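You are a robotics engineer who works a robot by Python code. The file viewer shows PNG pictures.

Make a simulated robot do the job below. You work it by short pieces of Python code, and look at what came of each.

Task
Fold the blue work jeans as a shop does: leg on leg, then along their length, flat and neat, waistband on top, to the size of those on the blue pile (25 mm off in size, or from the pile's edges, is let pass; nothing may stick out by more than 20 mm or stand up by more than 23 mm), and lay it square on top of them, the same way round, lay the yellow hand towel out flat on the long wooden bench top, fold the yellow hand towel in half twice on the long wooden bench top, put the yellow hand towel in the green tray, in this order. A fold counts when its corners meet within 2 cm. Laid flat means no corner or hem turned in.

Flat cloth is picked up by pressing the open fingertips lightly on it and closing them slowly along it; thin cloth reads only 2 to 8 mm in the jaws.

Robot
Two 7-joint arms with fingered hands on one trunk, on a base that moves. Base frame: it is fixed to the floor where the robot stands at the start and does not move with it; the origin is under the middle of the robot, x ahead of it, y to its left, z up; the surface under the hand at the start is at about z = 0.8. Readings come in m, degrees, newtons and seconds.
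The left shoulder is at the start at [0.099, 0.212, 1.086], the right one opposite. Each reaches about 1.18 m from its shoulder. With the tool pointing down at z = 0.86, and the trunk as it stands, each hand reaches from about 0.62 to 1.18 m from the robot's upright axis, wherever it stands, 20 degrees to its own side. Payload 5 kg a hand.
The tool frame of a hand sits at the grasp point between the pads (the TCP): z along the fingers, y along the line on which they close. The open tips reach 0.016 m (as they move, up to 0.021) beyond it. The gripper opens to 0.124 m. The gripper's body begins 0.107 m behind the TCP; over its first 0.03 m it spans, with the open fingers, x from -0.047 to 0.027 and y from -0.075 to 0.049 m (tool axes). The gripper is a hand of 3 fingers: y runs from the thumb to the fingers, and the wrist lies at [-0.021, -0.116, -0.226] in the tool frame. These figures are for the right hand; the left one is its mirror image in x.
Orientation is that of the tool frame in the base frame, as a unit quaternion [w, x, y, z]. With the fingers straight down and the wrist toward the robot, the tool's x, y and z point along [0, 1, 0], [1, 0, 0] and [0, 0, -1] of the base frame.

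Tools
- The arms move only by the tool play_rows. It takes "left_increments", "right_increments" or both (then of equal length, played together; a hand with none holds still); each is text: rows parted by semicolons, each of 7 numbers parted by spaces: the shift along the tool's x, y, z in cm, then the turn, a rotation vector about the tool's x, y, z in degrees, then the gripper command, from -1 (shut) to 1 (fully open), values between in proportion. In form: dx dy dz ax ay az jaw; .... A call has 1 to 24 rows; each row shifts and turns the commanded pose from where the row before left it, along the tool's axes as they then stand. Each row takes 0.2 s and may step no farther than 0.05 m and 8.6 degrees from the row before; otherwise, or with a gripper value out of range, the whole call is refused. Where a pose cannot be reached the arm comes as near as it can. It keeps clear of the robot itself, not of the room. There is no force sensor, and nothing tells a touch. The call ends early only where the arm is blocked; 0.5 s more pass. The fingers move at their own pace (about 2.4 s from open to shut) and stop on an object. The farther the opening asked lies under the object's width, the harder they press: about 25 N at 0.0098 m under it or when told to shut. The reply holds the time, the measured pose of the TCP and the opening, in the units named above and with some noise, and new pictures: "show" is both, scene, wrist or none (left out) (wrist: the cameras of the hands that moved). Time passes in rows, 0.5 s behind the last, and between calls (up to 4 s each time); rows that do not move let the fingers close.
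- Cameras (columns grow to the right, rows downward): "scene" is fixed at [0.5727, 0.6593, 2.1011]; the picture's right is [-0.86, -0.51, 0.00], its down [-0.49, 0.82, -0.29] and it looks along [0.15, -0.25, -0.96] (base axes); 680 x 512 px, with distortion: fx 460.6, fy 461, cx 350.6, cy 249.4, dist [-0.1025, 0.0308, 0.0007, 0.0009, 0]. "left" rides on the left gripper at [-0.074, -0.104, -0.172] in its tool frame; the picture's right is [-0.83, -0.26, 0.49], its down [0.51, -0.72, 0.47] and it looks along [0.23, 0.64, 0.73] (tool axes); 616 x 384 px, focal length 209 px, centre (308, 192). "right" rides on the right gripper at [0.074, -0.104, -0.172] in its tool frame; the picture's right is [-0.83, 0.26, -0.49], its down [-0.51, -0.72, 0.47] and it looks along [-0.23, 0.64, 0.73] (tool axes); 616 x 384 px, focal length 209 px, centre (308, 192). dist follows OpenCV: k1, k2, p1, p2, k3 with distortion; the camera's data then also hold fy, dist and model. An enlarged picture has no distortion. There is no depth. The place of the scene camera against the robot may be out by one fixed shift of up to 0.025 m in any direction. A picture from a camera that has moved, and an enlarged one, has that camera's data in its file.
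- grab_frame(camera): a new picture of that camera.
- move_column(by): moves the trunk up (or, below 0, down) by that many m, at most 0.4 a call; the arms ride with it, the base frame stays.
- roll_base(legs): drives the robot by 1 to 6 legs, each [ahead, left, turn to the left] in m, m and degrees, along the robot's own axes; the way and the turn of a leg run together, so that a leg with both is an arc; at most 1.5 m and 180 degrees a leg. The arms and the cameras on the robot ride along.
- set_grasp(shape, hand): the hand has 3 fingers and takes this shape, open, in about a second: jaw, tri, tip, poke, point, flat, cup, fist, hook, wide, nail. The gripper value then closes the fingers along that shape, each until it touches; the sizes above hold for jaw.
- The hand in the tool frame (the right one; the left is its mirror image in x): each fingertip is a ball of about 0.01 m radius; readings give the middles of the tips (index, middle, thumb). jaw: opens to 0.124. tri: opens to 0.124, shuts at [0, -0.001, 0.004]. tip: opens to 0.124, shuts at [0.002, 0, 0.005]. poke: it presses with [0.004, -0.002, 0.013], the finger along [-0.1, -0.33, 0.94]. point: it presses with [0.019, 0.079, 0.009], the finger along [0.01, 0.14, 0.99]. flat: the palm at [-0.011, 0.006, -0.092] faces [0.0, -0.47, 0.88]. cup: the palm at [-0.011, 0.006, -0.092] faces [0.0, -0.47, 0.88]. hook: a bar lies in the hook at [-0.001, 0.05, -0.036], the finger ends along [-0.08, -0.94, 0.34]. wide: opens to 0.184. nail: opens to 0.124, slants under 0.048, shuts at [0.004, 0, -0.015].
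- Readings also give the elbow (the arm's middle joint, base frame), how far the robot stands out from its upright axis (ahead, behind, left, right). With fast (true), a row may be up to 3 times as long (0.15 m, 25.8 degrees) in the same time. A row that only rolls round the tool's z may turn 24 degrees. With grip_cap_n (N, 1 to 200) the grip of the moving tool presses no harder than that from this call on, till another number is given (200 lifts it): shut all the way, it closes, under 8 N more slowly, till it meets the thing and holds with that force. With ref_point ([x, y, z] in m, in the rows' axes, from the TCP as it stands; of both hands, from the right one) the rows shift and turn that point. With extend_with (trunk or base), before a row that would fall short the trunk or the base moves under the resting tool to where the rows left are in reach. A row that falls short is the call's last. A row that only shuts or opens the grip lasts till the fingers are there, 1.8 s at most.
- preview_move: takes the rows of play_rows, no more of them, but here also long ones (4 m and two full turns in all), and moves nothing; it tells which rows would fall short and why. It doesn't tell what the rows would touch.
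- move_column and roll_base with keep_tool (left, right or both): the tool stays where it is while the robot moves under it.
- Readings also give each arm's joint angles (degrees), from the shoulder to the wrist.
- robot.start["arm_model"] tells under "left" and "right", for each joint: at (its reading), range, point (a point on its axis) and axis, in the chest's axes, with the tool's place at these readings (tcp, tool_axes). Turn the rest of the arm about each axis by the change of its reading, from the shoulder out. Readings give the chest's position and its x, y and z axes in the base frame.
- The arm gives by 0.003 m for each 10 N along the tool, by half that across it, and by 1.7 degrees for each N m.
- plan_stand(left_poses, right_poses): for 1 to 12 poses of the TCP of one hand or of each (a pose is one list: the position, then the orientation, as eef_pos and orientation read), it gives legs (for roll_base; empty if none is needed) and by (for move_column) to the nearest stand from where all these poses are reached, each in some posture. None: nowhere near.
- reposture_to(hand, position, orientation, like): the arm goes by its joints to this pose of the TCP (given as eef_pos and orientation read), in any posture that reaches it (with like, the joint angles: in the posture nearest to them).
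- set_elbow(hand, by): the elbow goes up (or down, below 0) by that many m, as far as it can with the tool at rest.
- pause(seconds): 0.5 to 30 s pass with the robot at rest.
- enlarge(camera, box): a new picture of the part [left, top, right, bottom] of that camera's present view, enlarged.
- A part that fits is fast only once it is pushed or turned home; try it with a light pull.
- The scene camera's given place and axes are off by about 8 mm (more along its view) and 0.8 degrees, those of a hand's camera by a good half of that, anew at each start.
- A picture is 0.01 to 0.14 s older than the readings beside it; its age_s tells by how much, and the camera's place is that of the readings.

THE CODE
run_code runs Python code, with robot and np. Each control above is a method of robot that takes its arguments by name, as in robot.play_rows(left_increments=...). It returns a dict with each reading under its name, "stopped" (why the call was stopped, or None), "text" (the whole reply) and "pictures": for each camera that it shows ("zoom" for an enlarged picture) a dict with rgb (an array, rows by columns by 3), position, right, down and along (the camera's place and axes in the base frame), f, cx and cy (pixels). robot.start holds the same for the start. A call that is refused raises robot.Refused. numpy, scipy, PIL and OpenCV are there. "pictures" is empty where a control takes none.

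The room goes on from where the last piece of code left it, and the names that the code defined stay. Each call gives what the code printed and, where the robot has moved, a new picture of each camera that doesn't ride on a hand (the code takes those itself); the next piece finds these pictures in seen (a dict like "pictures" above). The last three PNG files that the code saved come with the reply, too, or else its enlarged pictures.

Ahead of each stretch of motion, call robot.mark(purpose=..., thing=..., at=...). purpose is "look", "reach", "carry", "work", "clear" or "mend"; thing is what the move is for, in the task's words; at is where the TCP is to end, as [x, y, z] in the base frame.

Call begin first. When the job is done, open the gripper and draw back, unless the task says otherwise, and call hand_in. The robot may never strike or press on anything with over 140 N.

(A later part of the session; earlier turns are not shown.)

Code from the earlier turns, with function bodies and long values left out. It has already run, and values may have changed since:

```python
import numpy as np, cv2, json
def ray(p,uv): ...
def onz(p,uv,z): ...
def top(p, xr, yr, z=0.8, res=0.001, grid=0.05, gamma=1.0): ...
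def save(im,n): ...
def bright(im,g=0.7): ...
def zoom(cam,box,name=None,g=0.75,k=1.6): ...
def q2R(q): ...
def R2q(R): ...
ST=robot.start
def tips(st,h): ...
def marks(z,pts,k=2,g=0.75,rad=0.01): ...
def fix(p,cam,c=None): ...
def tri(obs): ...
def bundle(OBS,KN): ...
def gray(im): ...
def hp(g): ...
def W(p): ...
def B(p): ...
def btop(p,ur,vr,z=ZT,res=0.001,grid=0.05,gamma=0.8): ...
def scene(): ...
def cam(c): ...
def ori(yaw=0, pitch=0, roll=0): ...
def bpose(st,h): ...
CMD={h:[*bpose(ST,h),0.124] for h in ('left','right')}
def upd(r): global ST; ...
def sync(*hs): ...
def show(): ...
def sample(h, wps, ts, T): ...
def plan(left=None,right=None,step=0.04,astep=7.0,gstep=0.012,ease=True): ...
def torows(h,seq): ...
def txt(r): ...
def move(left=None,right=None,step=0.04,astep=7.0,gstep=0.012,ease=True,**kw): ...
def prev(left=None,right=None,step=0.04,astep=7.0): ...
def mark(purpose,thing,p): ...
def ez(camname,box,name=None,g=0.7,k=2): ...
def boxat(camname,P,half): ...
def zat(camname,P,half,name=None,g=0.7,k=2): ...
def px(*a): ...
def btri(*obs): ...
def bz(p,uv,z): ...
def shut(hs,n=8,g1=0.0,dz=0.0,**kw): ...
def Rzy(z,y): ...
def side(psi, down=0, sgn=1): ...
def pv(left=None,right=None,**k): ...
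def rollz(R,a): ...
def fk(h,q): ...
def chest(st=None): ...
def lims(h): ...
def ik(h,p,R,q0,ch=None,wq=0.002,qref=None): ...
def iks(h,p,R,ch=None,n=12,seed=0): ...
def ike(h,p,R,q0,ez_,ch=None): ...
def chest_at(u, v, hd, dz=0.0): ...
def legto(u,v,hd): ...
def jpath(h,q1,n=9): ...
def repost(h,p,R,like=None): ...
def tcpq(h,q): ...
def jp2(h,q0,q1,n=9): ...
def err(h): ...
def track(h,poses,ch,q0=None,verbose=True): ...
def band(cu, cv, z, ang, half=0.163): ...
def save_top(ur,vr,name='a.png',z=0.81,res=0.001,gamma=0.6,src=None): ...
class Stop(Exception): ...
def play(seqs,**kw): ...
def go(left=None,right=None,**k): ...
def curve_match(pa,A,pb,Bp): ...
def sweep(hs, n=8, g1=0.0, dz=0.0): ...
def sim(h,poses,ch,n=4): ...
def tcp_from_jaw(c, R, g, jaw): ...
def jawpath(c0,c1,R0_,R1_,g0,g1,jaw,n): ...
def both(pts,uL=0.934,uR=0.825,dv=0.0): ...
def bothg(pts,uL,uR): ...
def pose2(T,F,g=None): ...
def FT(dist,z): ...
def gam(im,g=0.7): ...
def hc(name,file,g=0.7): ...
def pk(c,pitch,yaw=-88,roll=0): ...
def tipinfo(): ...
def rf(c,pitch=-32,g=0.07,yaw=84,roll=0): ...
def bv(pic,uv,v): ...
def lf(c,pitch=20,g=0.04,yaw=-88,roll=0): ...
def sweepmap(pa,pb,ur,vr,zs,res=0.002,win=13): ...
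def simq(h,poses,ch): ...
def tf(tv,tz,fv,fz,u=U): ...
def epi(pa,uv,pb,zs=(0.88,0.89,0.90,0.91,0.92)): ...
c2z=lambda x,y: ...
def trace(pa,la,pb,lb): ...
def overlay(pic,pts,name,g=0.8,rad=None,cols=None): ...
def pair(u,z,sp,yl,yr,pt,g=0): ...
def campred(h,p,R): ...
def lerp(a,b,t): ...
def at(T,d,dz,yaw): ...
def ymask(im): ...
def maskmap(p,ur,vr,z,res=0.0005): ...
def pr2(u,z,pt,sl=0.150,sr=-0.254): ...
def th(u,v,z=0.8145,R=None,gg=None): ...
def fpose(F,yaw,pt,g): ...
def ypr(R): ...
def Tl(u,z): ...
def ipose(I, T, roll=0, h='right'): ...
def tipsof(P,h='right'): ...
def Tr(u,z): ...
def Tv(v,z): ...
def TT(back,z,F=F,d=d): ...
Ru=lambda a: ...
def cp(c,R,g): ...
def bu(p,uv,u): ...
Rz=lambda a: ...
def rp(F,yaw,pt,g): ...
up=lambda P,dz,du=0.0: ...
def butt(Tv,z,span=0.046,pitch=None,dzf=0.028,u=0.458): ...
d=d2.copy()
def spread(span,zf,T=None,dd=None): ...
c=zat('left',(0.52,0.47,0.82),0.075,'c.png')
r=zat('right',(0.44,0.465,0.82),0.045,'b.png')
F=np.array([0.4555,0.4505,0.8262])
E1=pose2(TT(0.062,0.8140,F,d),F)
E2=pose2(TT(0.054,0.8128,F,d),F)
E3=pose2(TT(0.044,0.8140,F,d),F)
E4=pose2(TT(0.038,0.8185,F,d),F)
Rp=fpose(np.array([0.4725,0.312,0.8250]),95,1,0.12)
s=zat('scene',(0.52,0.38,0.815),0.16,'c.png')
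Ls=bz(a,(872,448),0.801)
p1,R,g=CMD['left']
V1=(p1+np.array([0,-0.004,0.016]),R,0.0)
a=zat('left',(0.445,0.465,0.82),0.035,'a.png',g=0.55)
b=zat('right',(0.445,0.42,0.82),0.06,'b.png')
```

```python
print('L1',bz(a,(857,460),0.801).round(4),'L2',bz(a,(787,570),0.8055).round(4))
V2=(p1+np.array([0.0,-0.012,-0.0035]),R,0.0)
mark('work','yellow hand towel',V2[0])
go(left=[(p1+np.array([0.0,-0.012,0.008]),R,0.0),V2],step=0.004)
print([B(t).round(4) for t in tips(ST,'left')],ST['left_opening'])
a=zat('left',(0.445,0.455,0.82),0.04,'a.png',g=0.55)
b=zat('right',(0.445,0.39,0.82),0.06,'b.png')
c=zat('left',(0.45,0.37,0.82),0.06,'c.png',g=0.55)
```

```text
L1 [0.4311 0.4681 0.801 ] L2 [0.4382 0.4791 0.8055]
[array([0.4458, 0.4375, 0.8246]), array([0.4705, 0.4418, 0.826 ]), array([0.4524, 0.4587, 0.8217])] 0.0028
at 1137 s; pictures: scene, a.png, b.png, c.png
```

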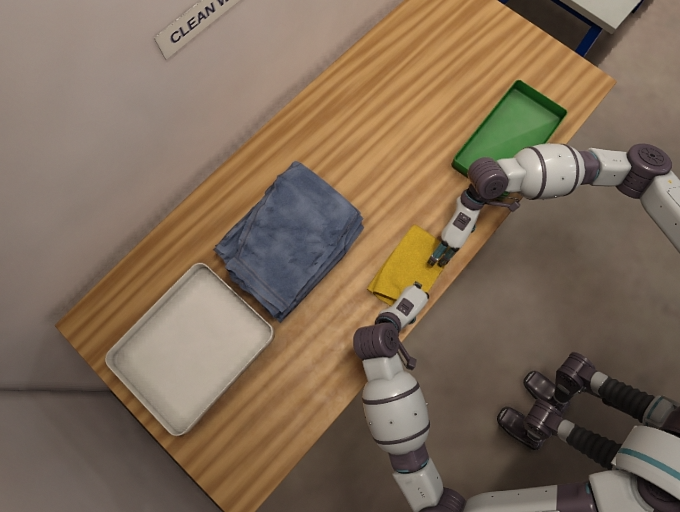

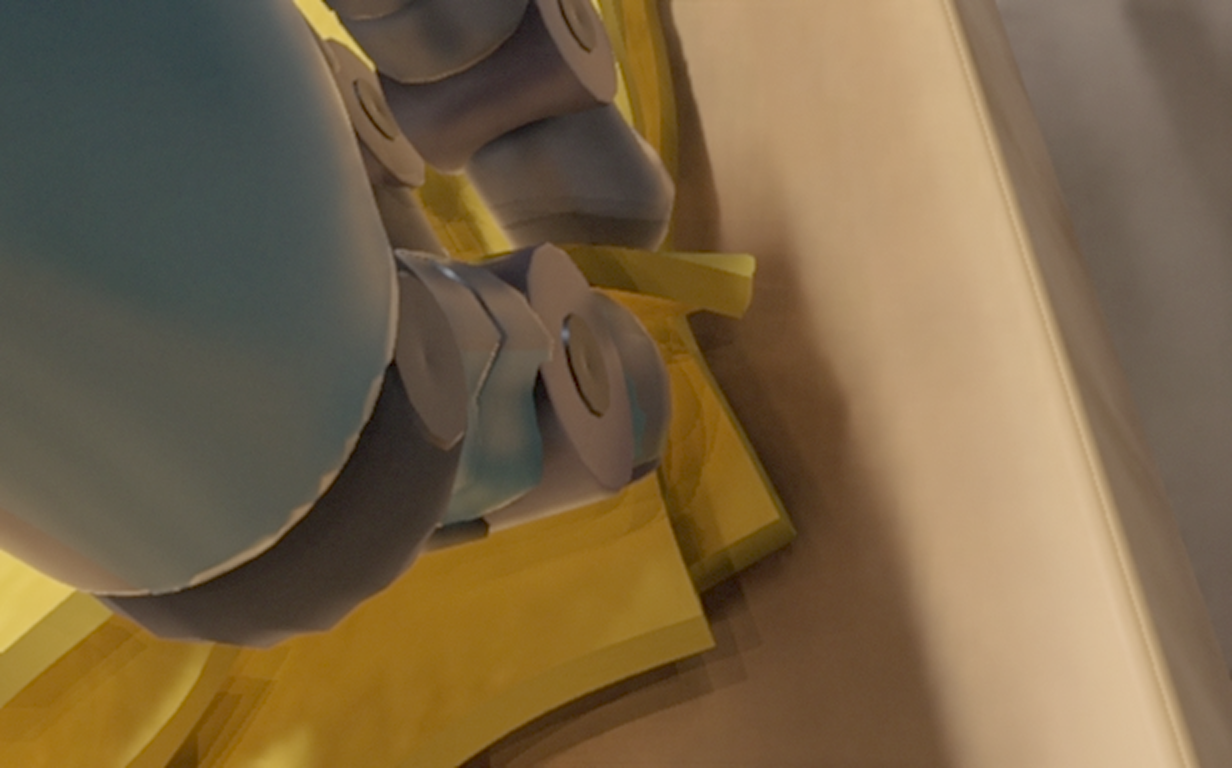

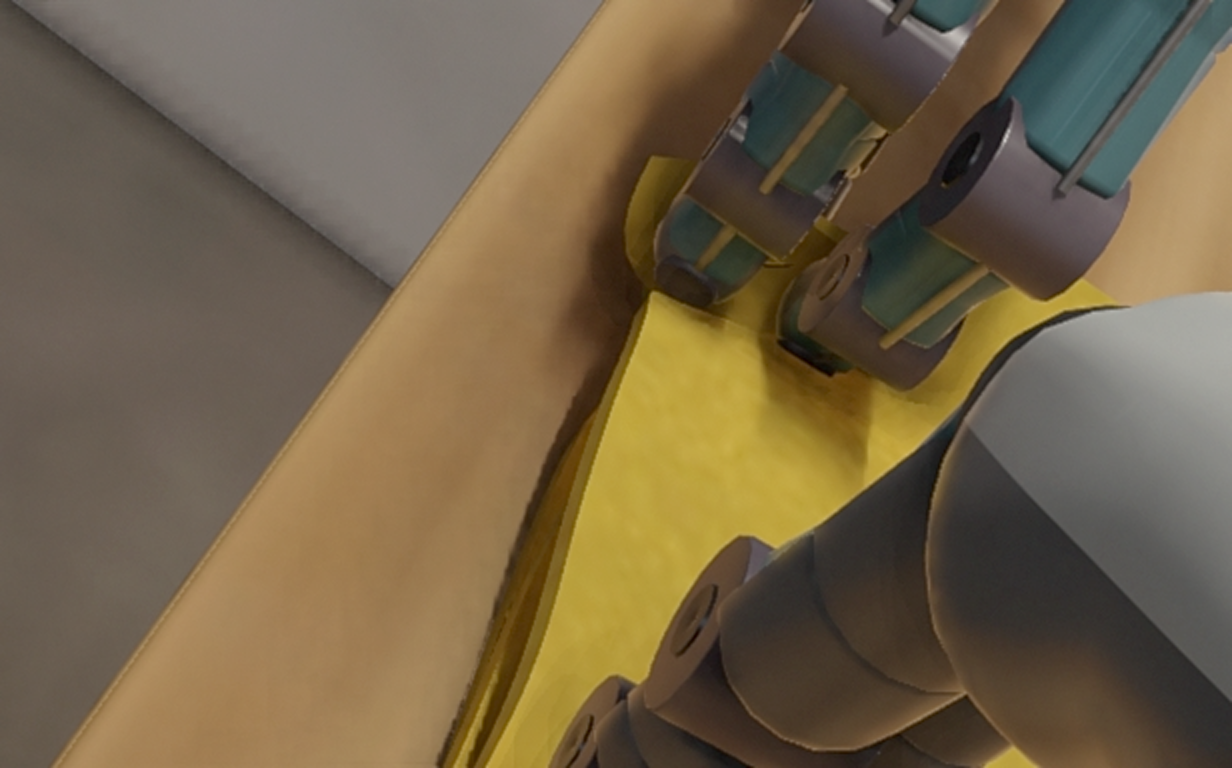

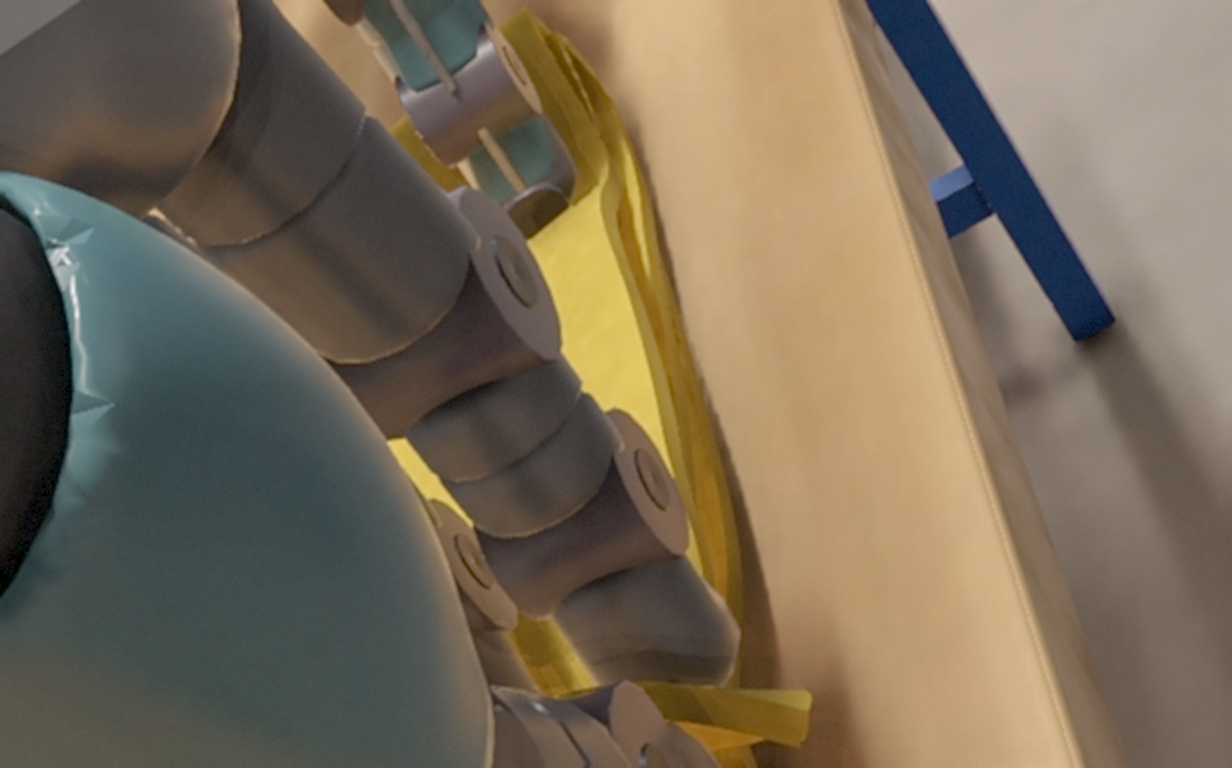

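```python
print('L1',bz(a,(795,537),0.801).round(4),'L2',bz(a,(714,647),0.8045).round(4))
a2=zat('left',(0.50,0.465,0.82),0.065,'a.png',g=0.55)
s=zat('scene',(0.52,0.38,0.815),0.16,'c.png')
b=zat('right',(0.44,0.41,0.815),0.035,'b.png',g=0.55)
```

```text
L1 [0.4362 0.4657 0.801 ] L2 [0.4454 0.4766 0.8045]
at 1137 s; pictures: a.png, c.png, b.png
```

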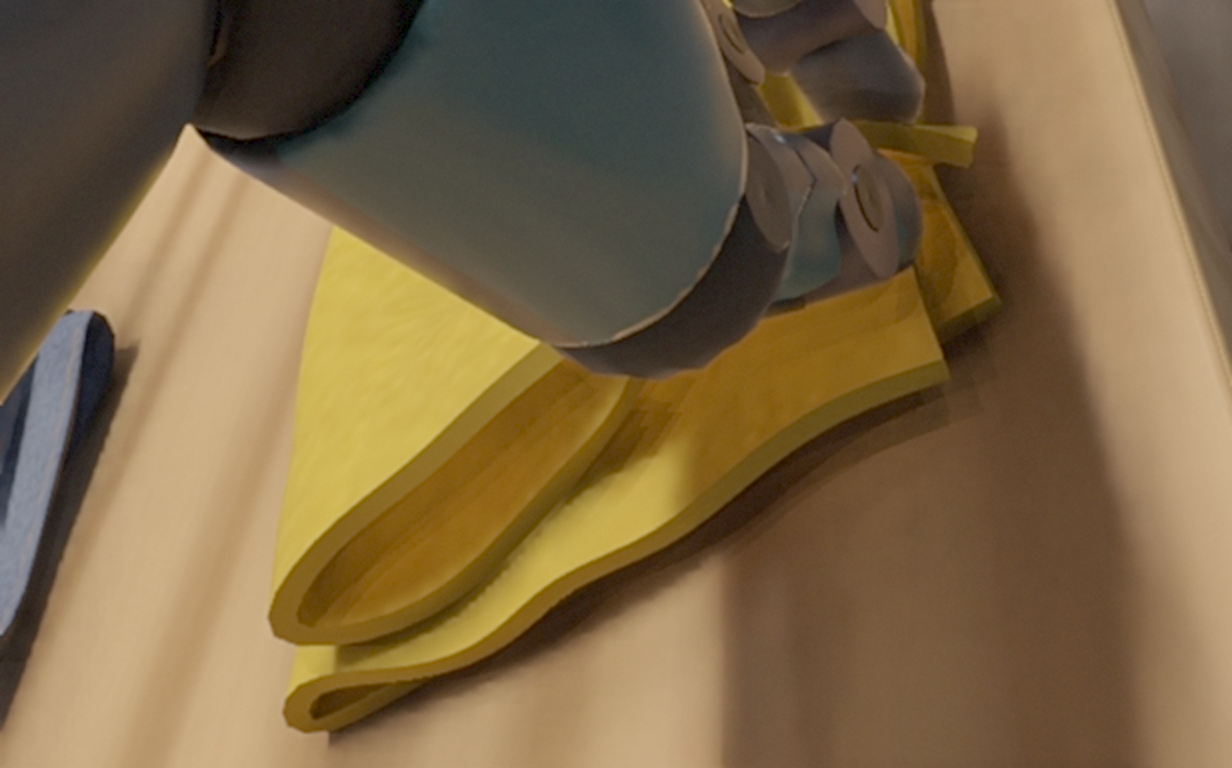

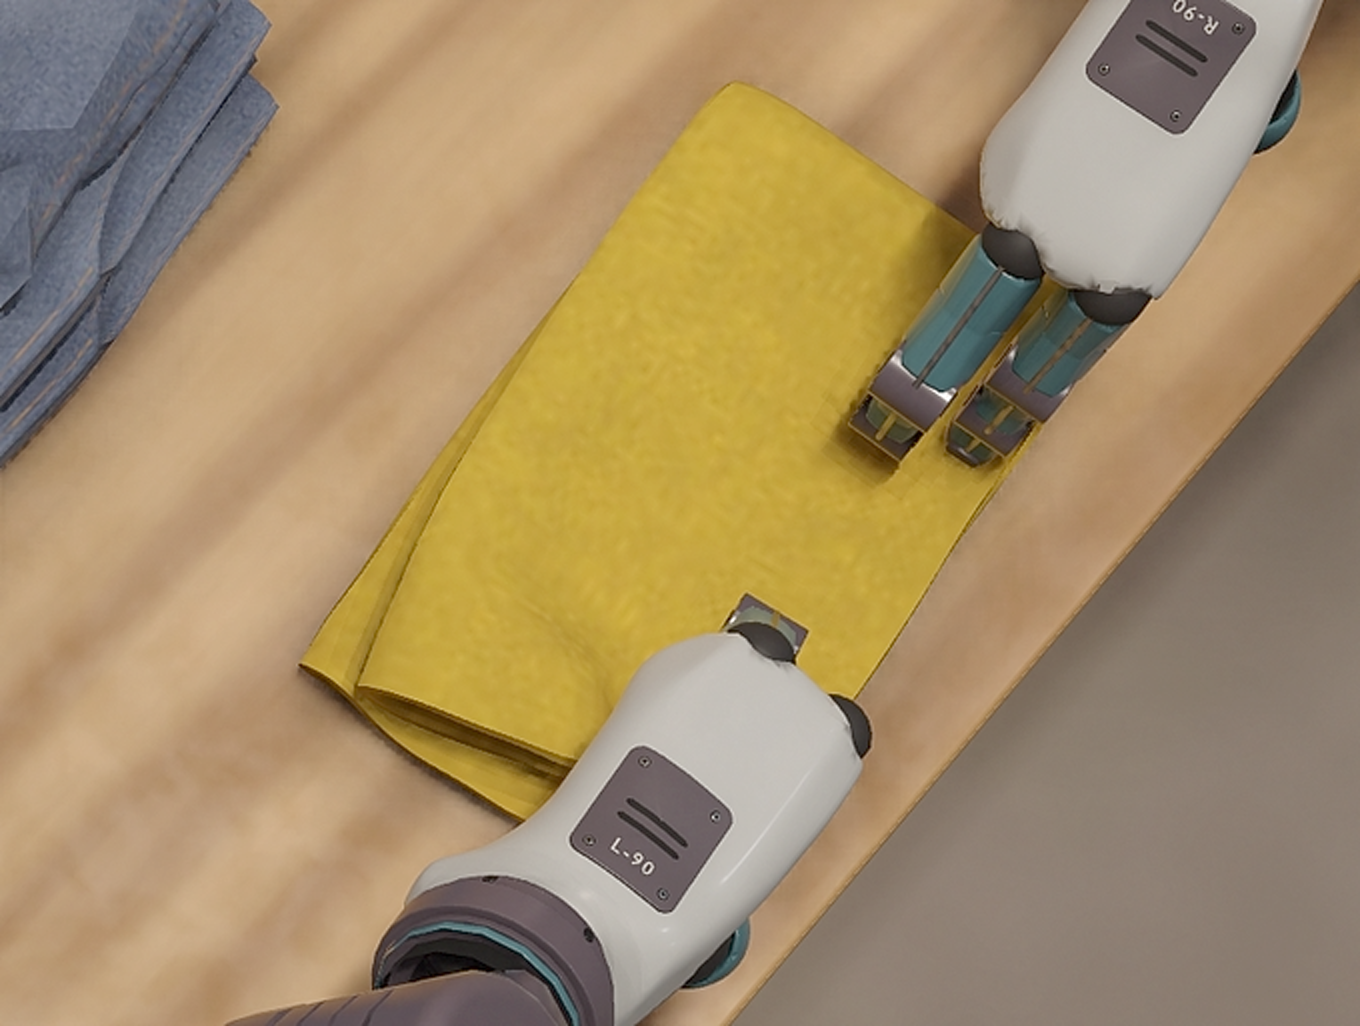

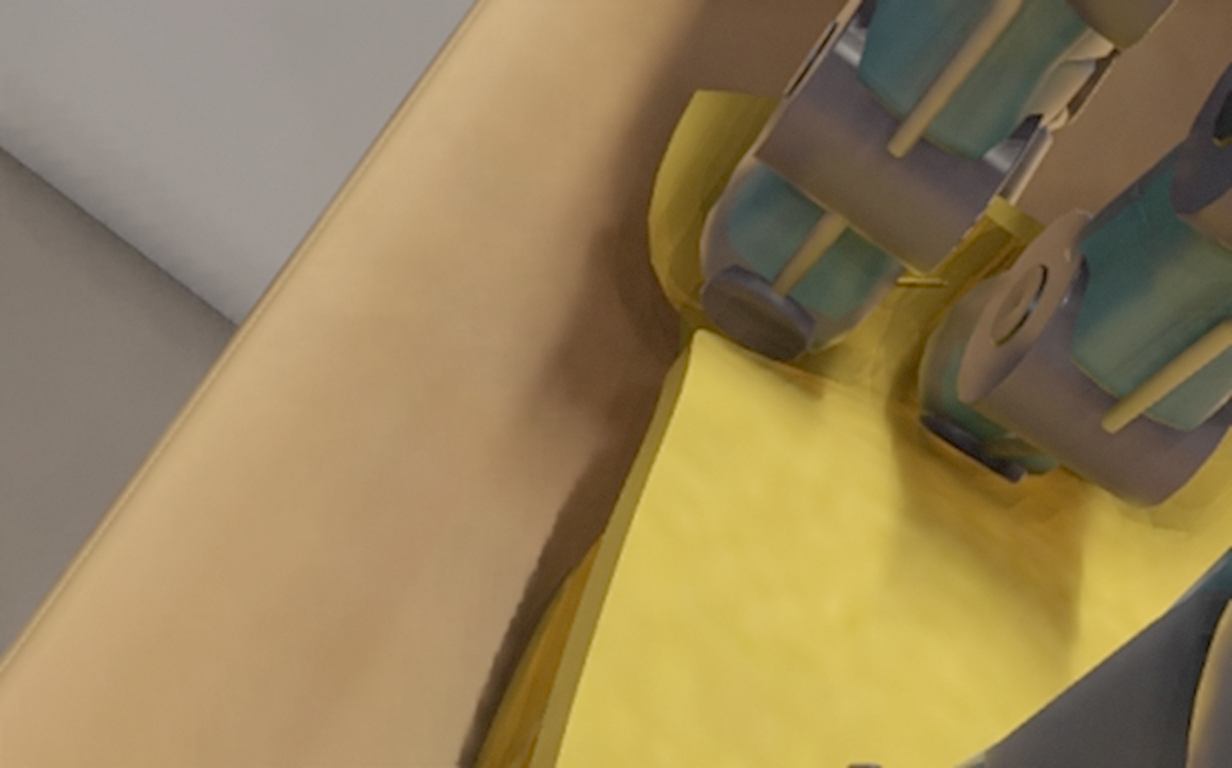

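```python
V3=(p1+np.array([0.003,-0.014,0.030]),R,0.0)
mark('work','yellow hand towel',V3[0])
go(left=[(p1+np.array([0.0,-0.009,0.008]),R,0.0),V3],step=0.006)
print([B(t).round(4) for t in tips(ST,'left')],ST['left_opening'])
a=zat('left',(0.445,0.455,0.825),0.045,'a.png',g=0.55)
b=zat('right',(0.445,0.40,0.825),0.06,'b.png',g=0.6)
c=zat('left',(0.50,0.465,0.825),0.07,'c.png',g=0.55)
```

```text
[array([0.4488, 0.4334, 0.8566]), array([0.4729, 0.4378, 0.8573]), array([0.4551, 0.4554, 0.8533])] 0.0013
at 1139 s; pictures: scene, a.png, b.png, c.png
```

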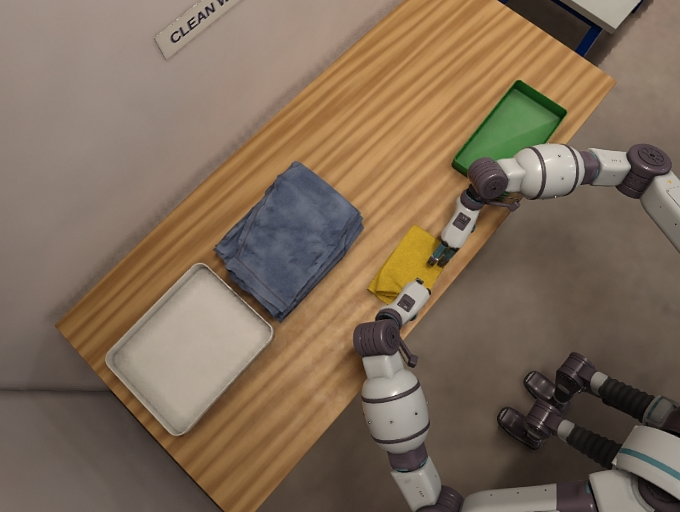

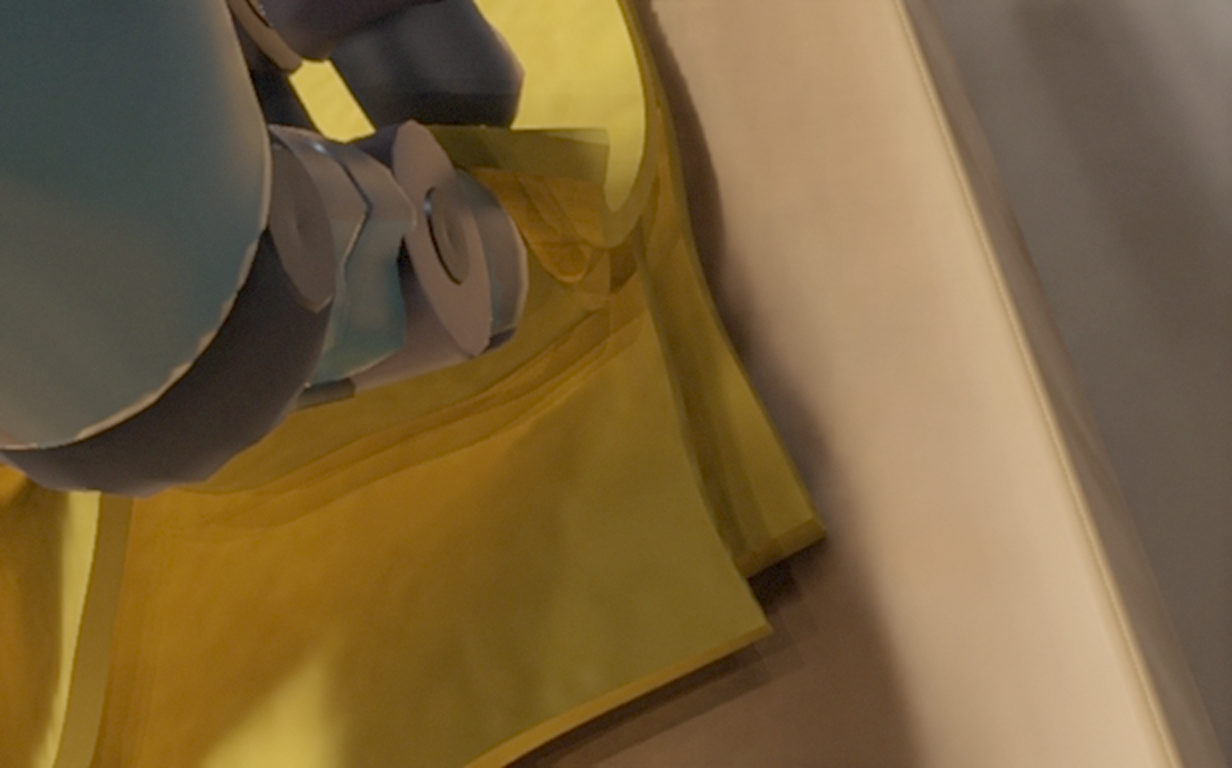

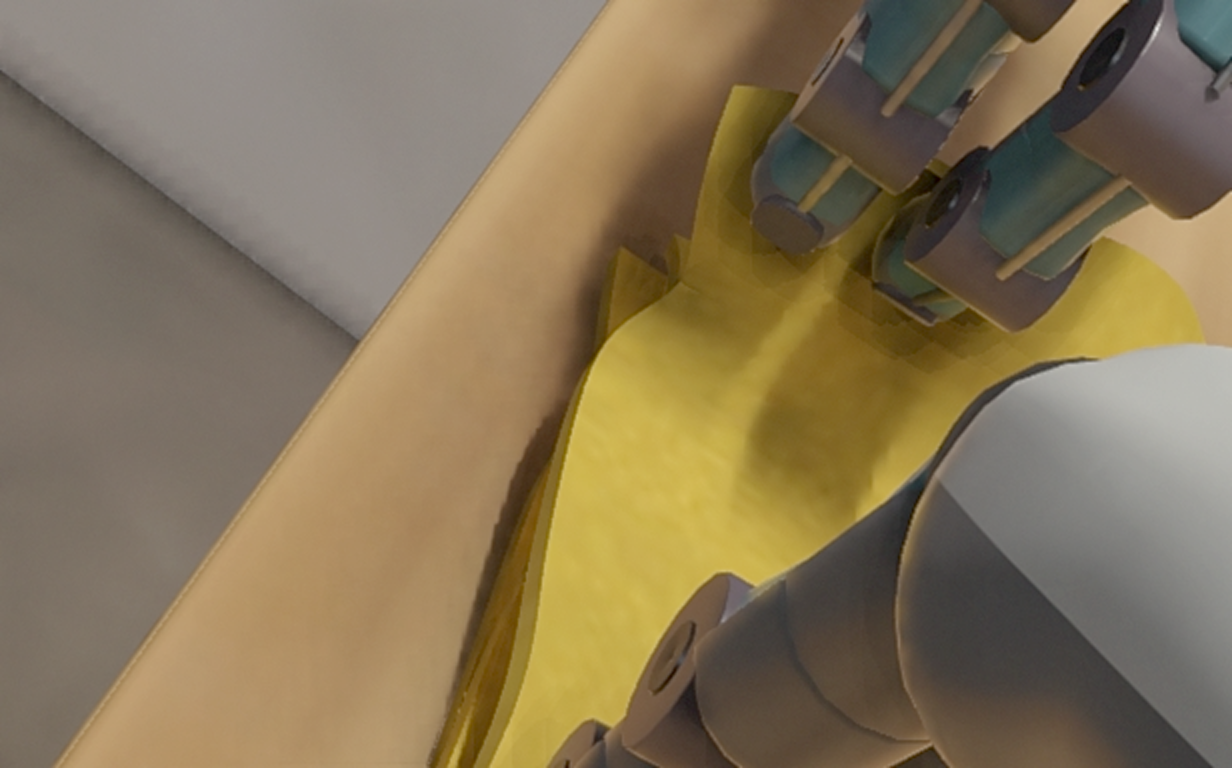

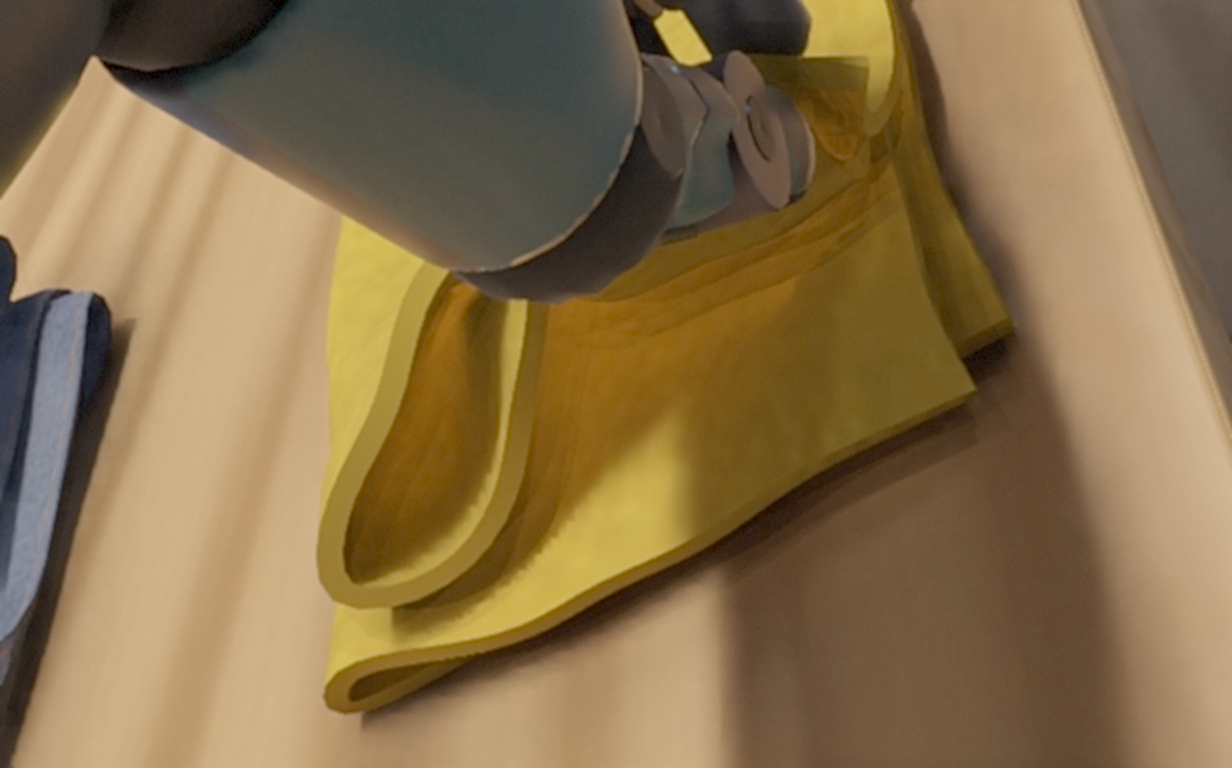

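```python
print('L1',bz(a,(827,537),0.801).round(4),'L2',bz(a,(773,633),0.8045).round(4))
V4=(p1+np.array([0.002,0.001,0.012]),R,0.0); V5=(p1+np.array([0.001,0.004,0.003]),R,0.0)
mark('work','yellow hand towel',V5[0])
go(left=[V4,V5],step=0.004)
print([B(t).round(4) for t in tips(ST,'left')],ST['left_opening'])
a=zat('left',(0.445,0.465,0.82),0.04,'a.png',g=0.55)
b=zat('right',(0.445,0.40,0.825),0.06,'b.png',g=0.6)
c=zat('left',(0.50,0.475,0.82),0.07,'c.png',g=0.55)
```

```text
L1 [0.4326 0.4674 0.801 ] L2 [0.4403 0.478  0.8045]
[array([0.4476, 0.4526, 0.831 ]), array([0.4716, 0.457 , 0.8317]), array([0.4539, 0.4746, 0.8277])] 0.0013
at 1141 s; pictures: scene, a.png, b.png, c.png
```

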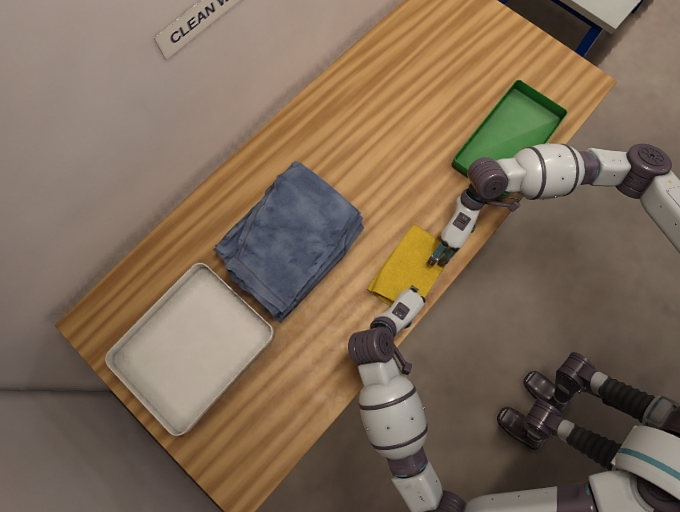

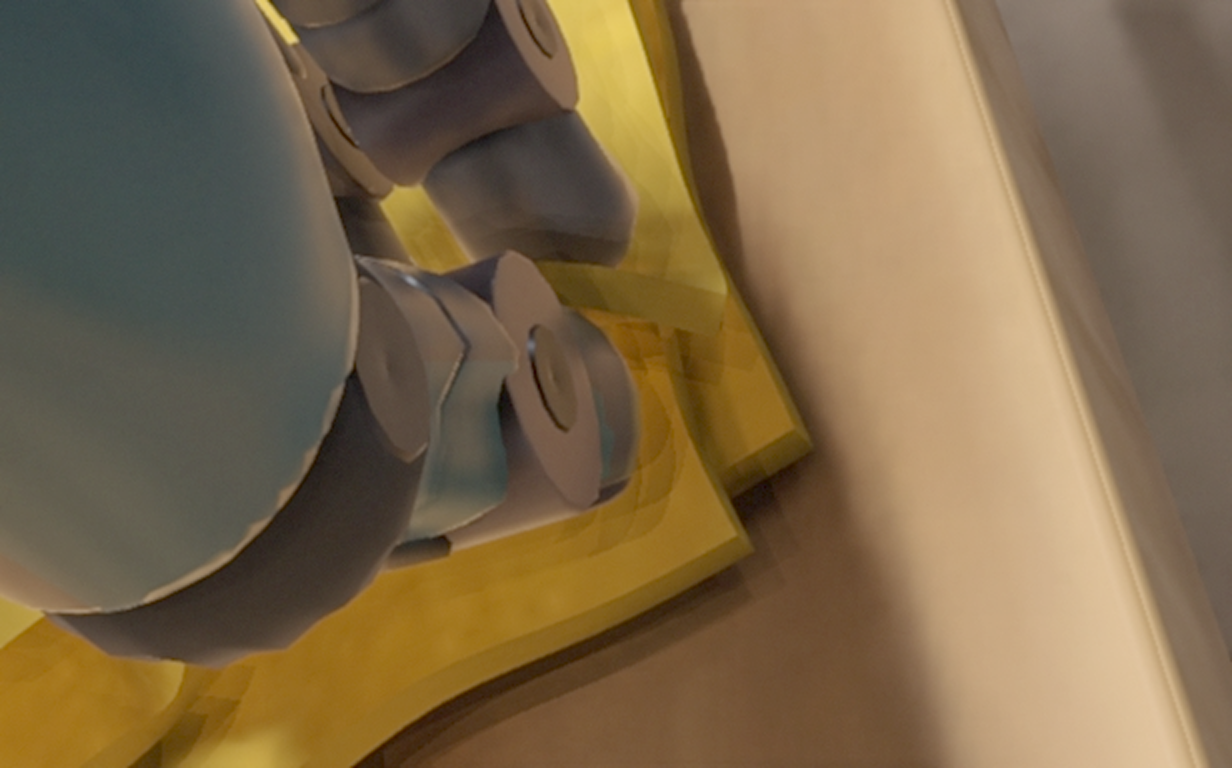

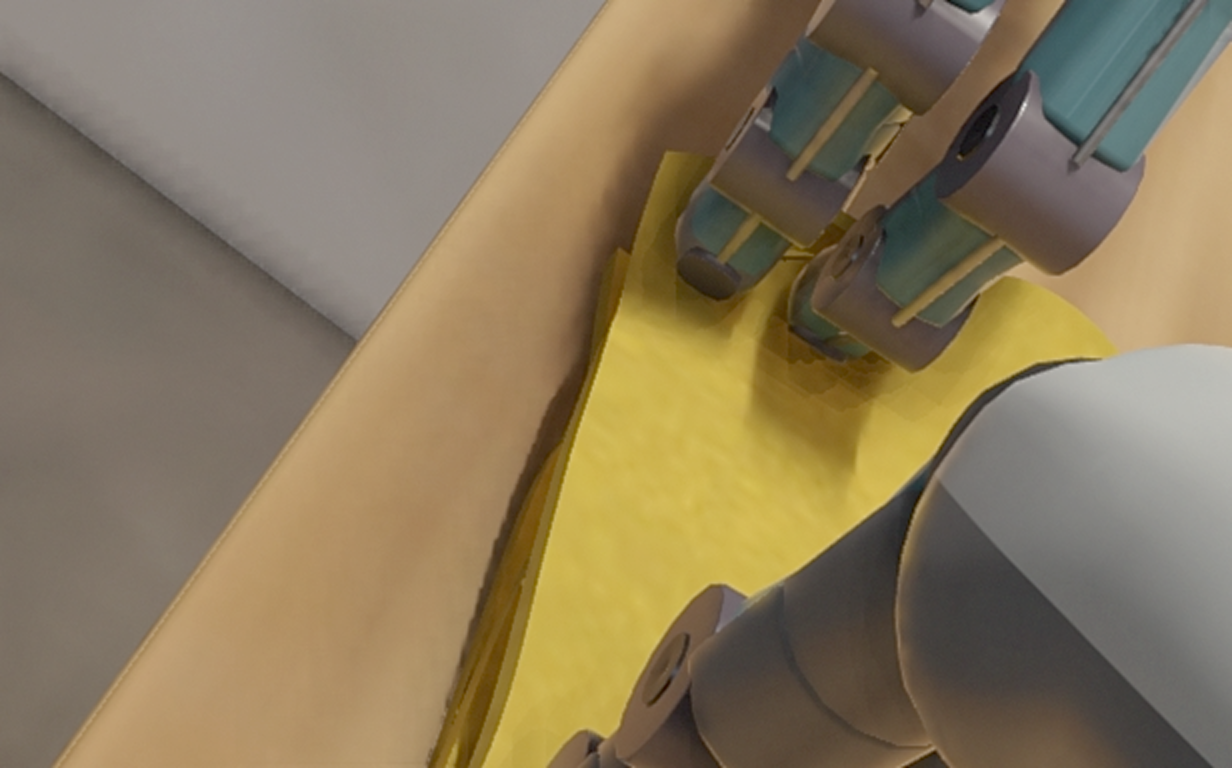

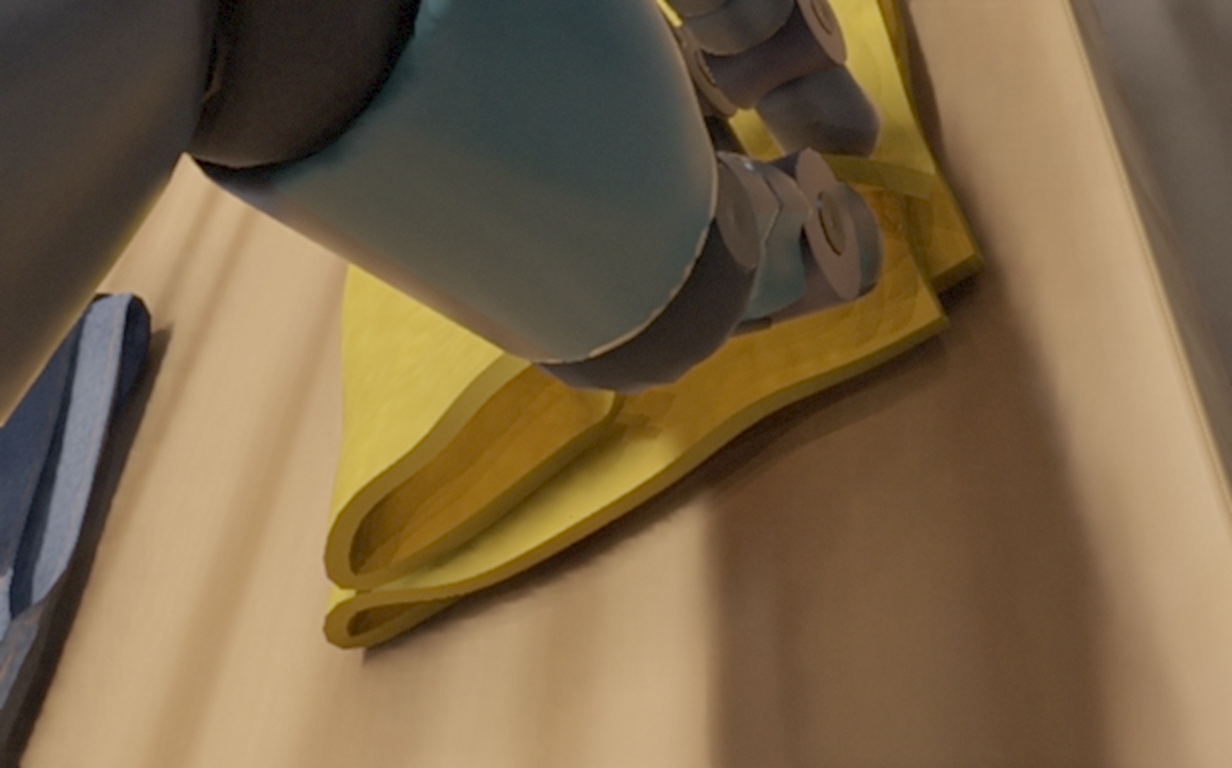

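```python
print('L1',bz(a,(812,448),0.801).round(4),'L2',bz(a,(754,548),0.8045).round(4))
print('L4 corner',btri((a,(725,295)),(b,(665,153))))
a2=zat('left',(0.443,0.462,0.82),0.018,'a.png',g=0.45)
b2=zat('right',(0.44,0.40,0.81),0.035,'b.png',g=0.5)
s=zat('scene',(0.52,0.38,0.815),0.16,'c.png')
```

```text
L1 [0.4334 0.4662 0.801 ] L2 [0.4403 0.4776 0.8045]
L4 corner (array([0.4308, 0.4642, 0.8257]), [array([-10.,   3.]), array([-5., -2.])])
at 1141 s; pictures: a.png, b.png, c.png
```

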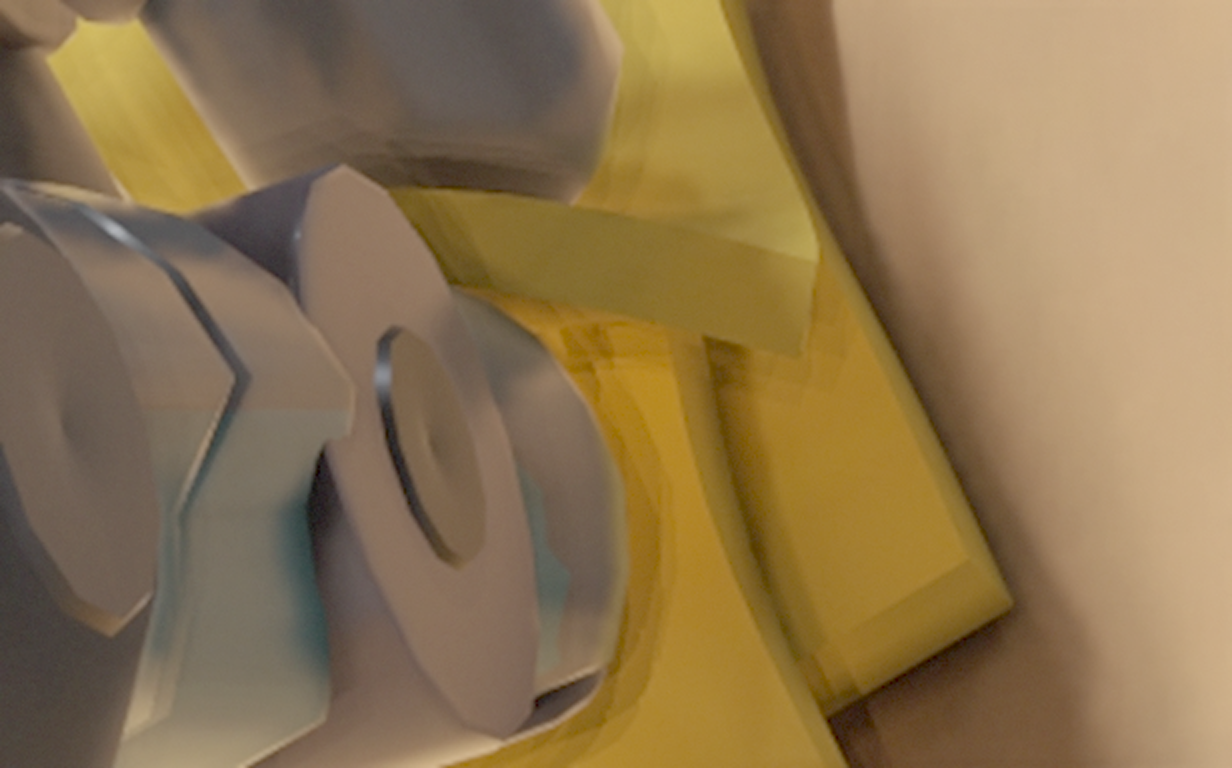

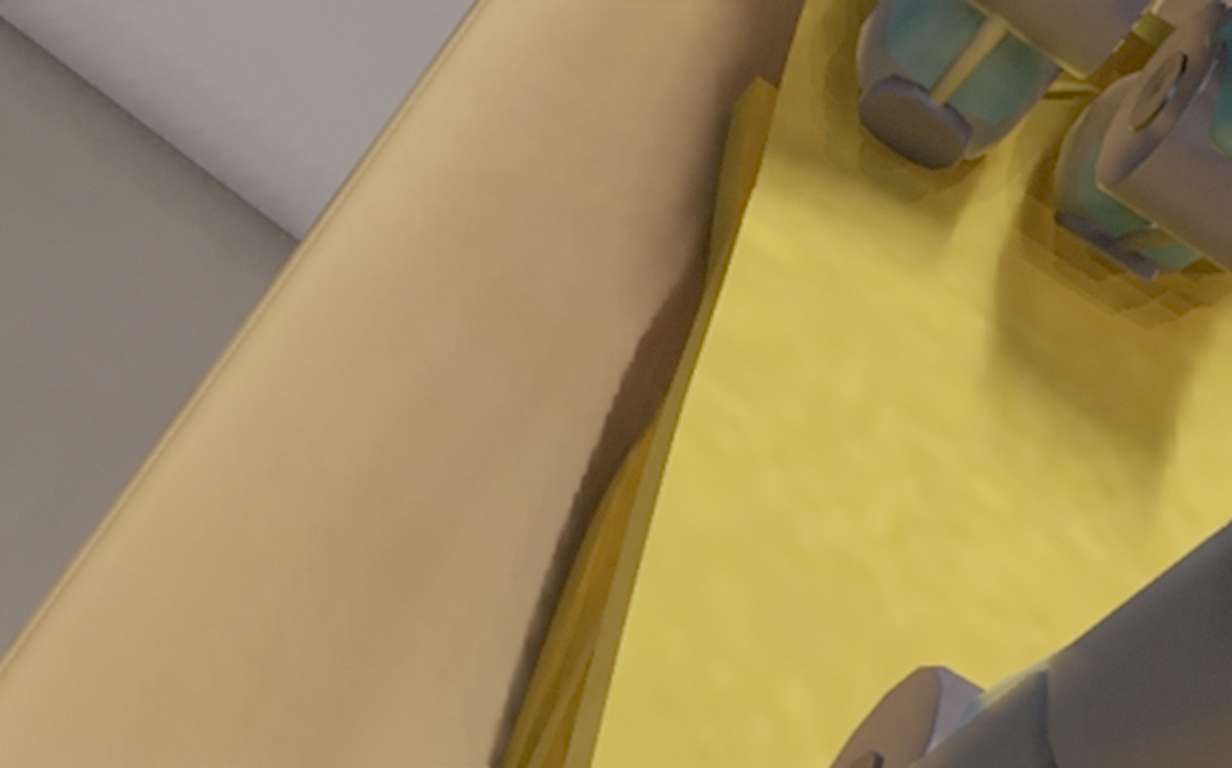

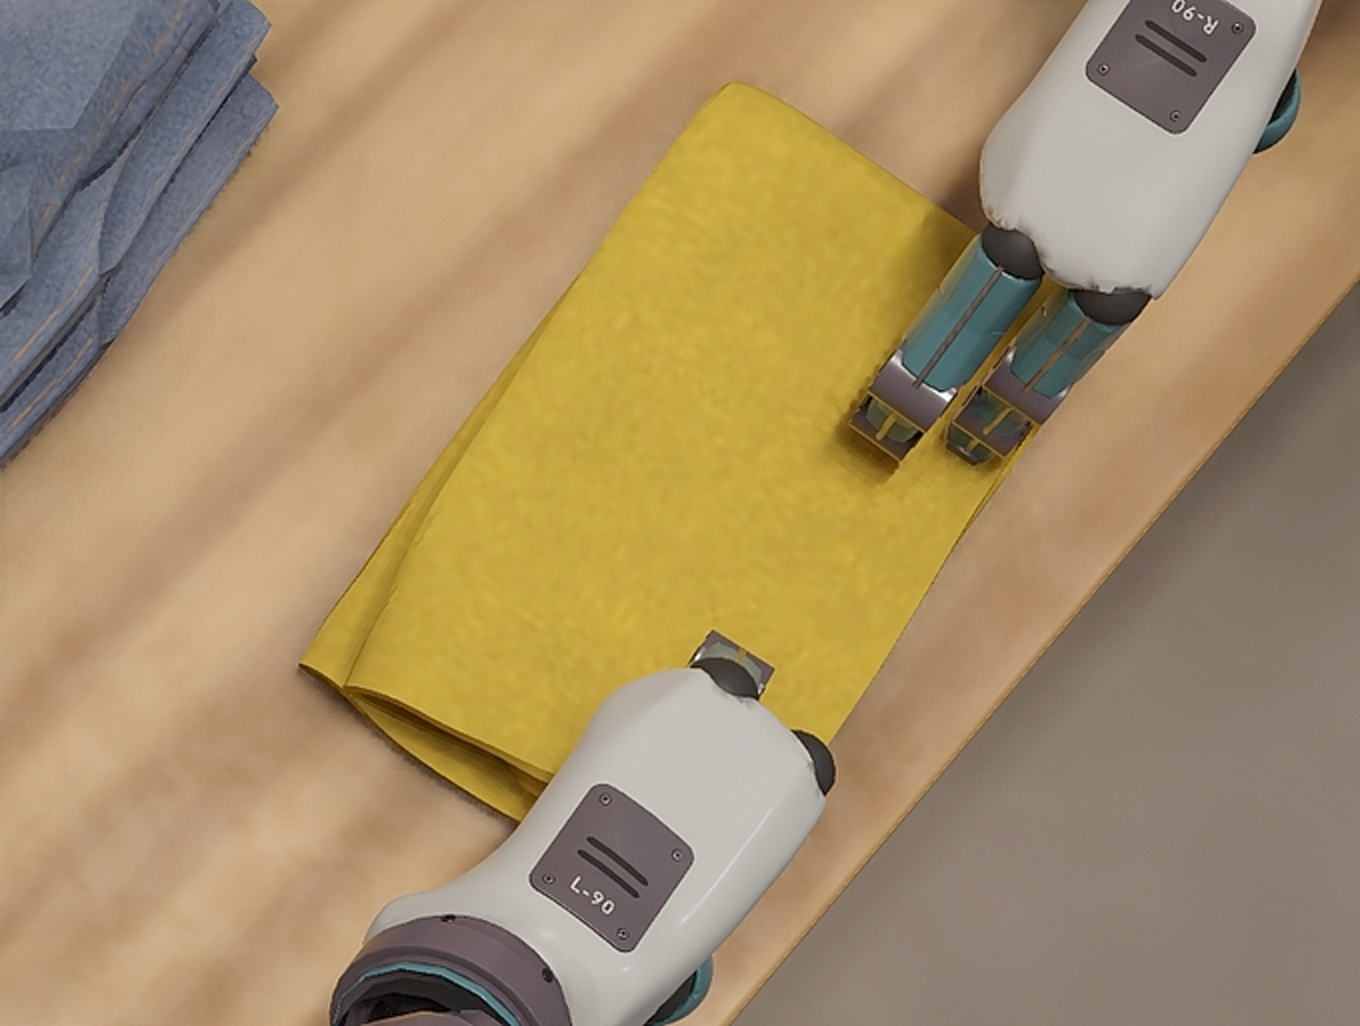

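```python
V6=(p1+np.array([0.000,-0.001,0.014]),R,0.0); V7=(p1+np.array([0.000,-0.001,-0.003]),R,0.0)
mark('work','yellow hand towel',V7[0])
go(left=[V6,V7],step=0.004)
print([B(t).round(4) for t in tips(ST,'left')],ST['left_opening'])
a=zat('left',(0.445,0.46,0.82),0.035,'a.png',g=0.55)
K0=fpose(np.array([0.4690,0.380,0.8290]),95,1,0.12); K1=fpose(np.array([0.4775,0.280,0.8300]),95,1,0.12)
mark('work','yellow hand towel',K1[0])
go(right=[up(Rp,0.018),up(K0,0.018),K0],step=0.012)
print([B(t).round(4) for t in tips(ST,'right')])
go(right=[K1,(K1[0]+np.array([0.002,-0.02,0.03]),K1[1],0.12)],step=0.008)
b=zat('right',(0.455,0.36,0.82),0.09,'b.png')
c=zat('left',(0.445,0.42,0.82),0.06,'c.png',g=0.55)
```

```text
[array([0.4449, 0.4485, 0.8255]), array([0.469 , 0.453 , 0.8263]), array([0.4512, 0.4706, 0.8222])] 0.0014
[array([0.4613, 0.3804, 0.8297]), array([0.4867, 0.3831, 0.8289]), array([0.4832, 0.2412, 0.8284])]
at 1150 s; pictures: scene, a.png, b.png, c.png
```

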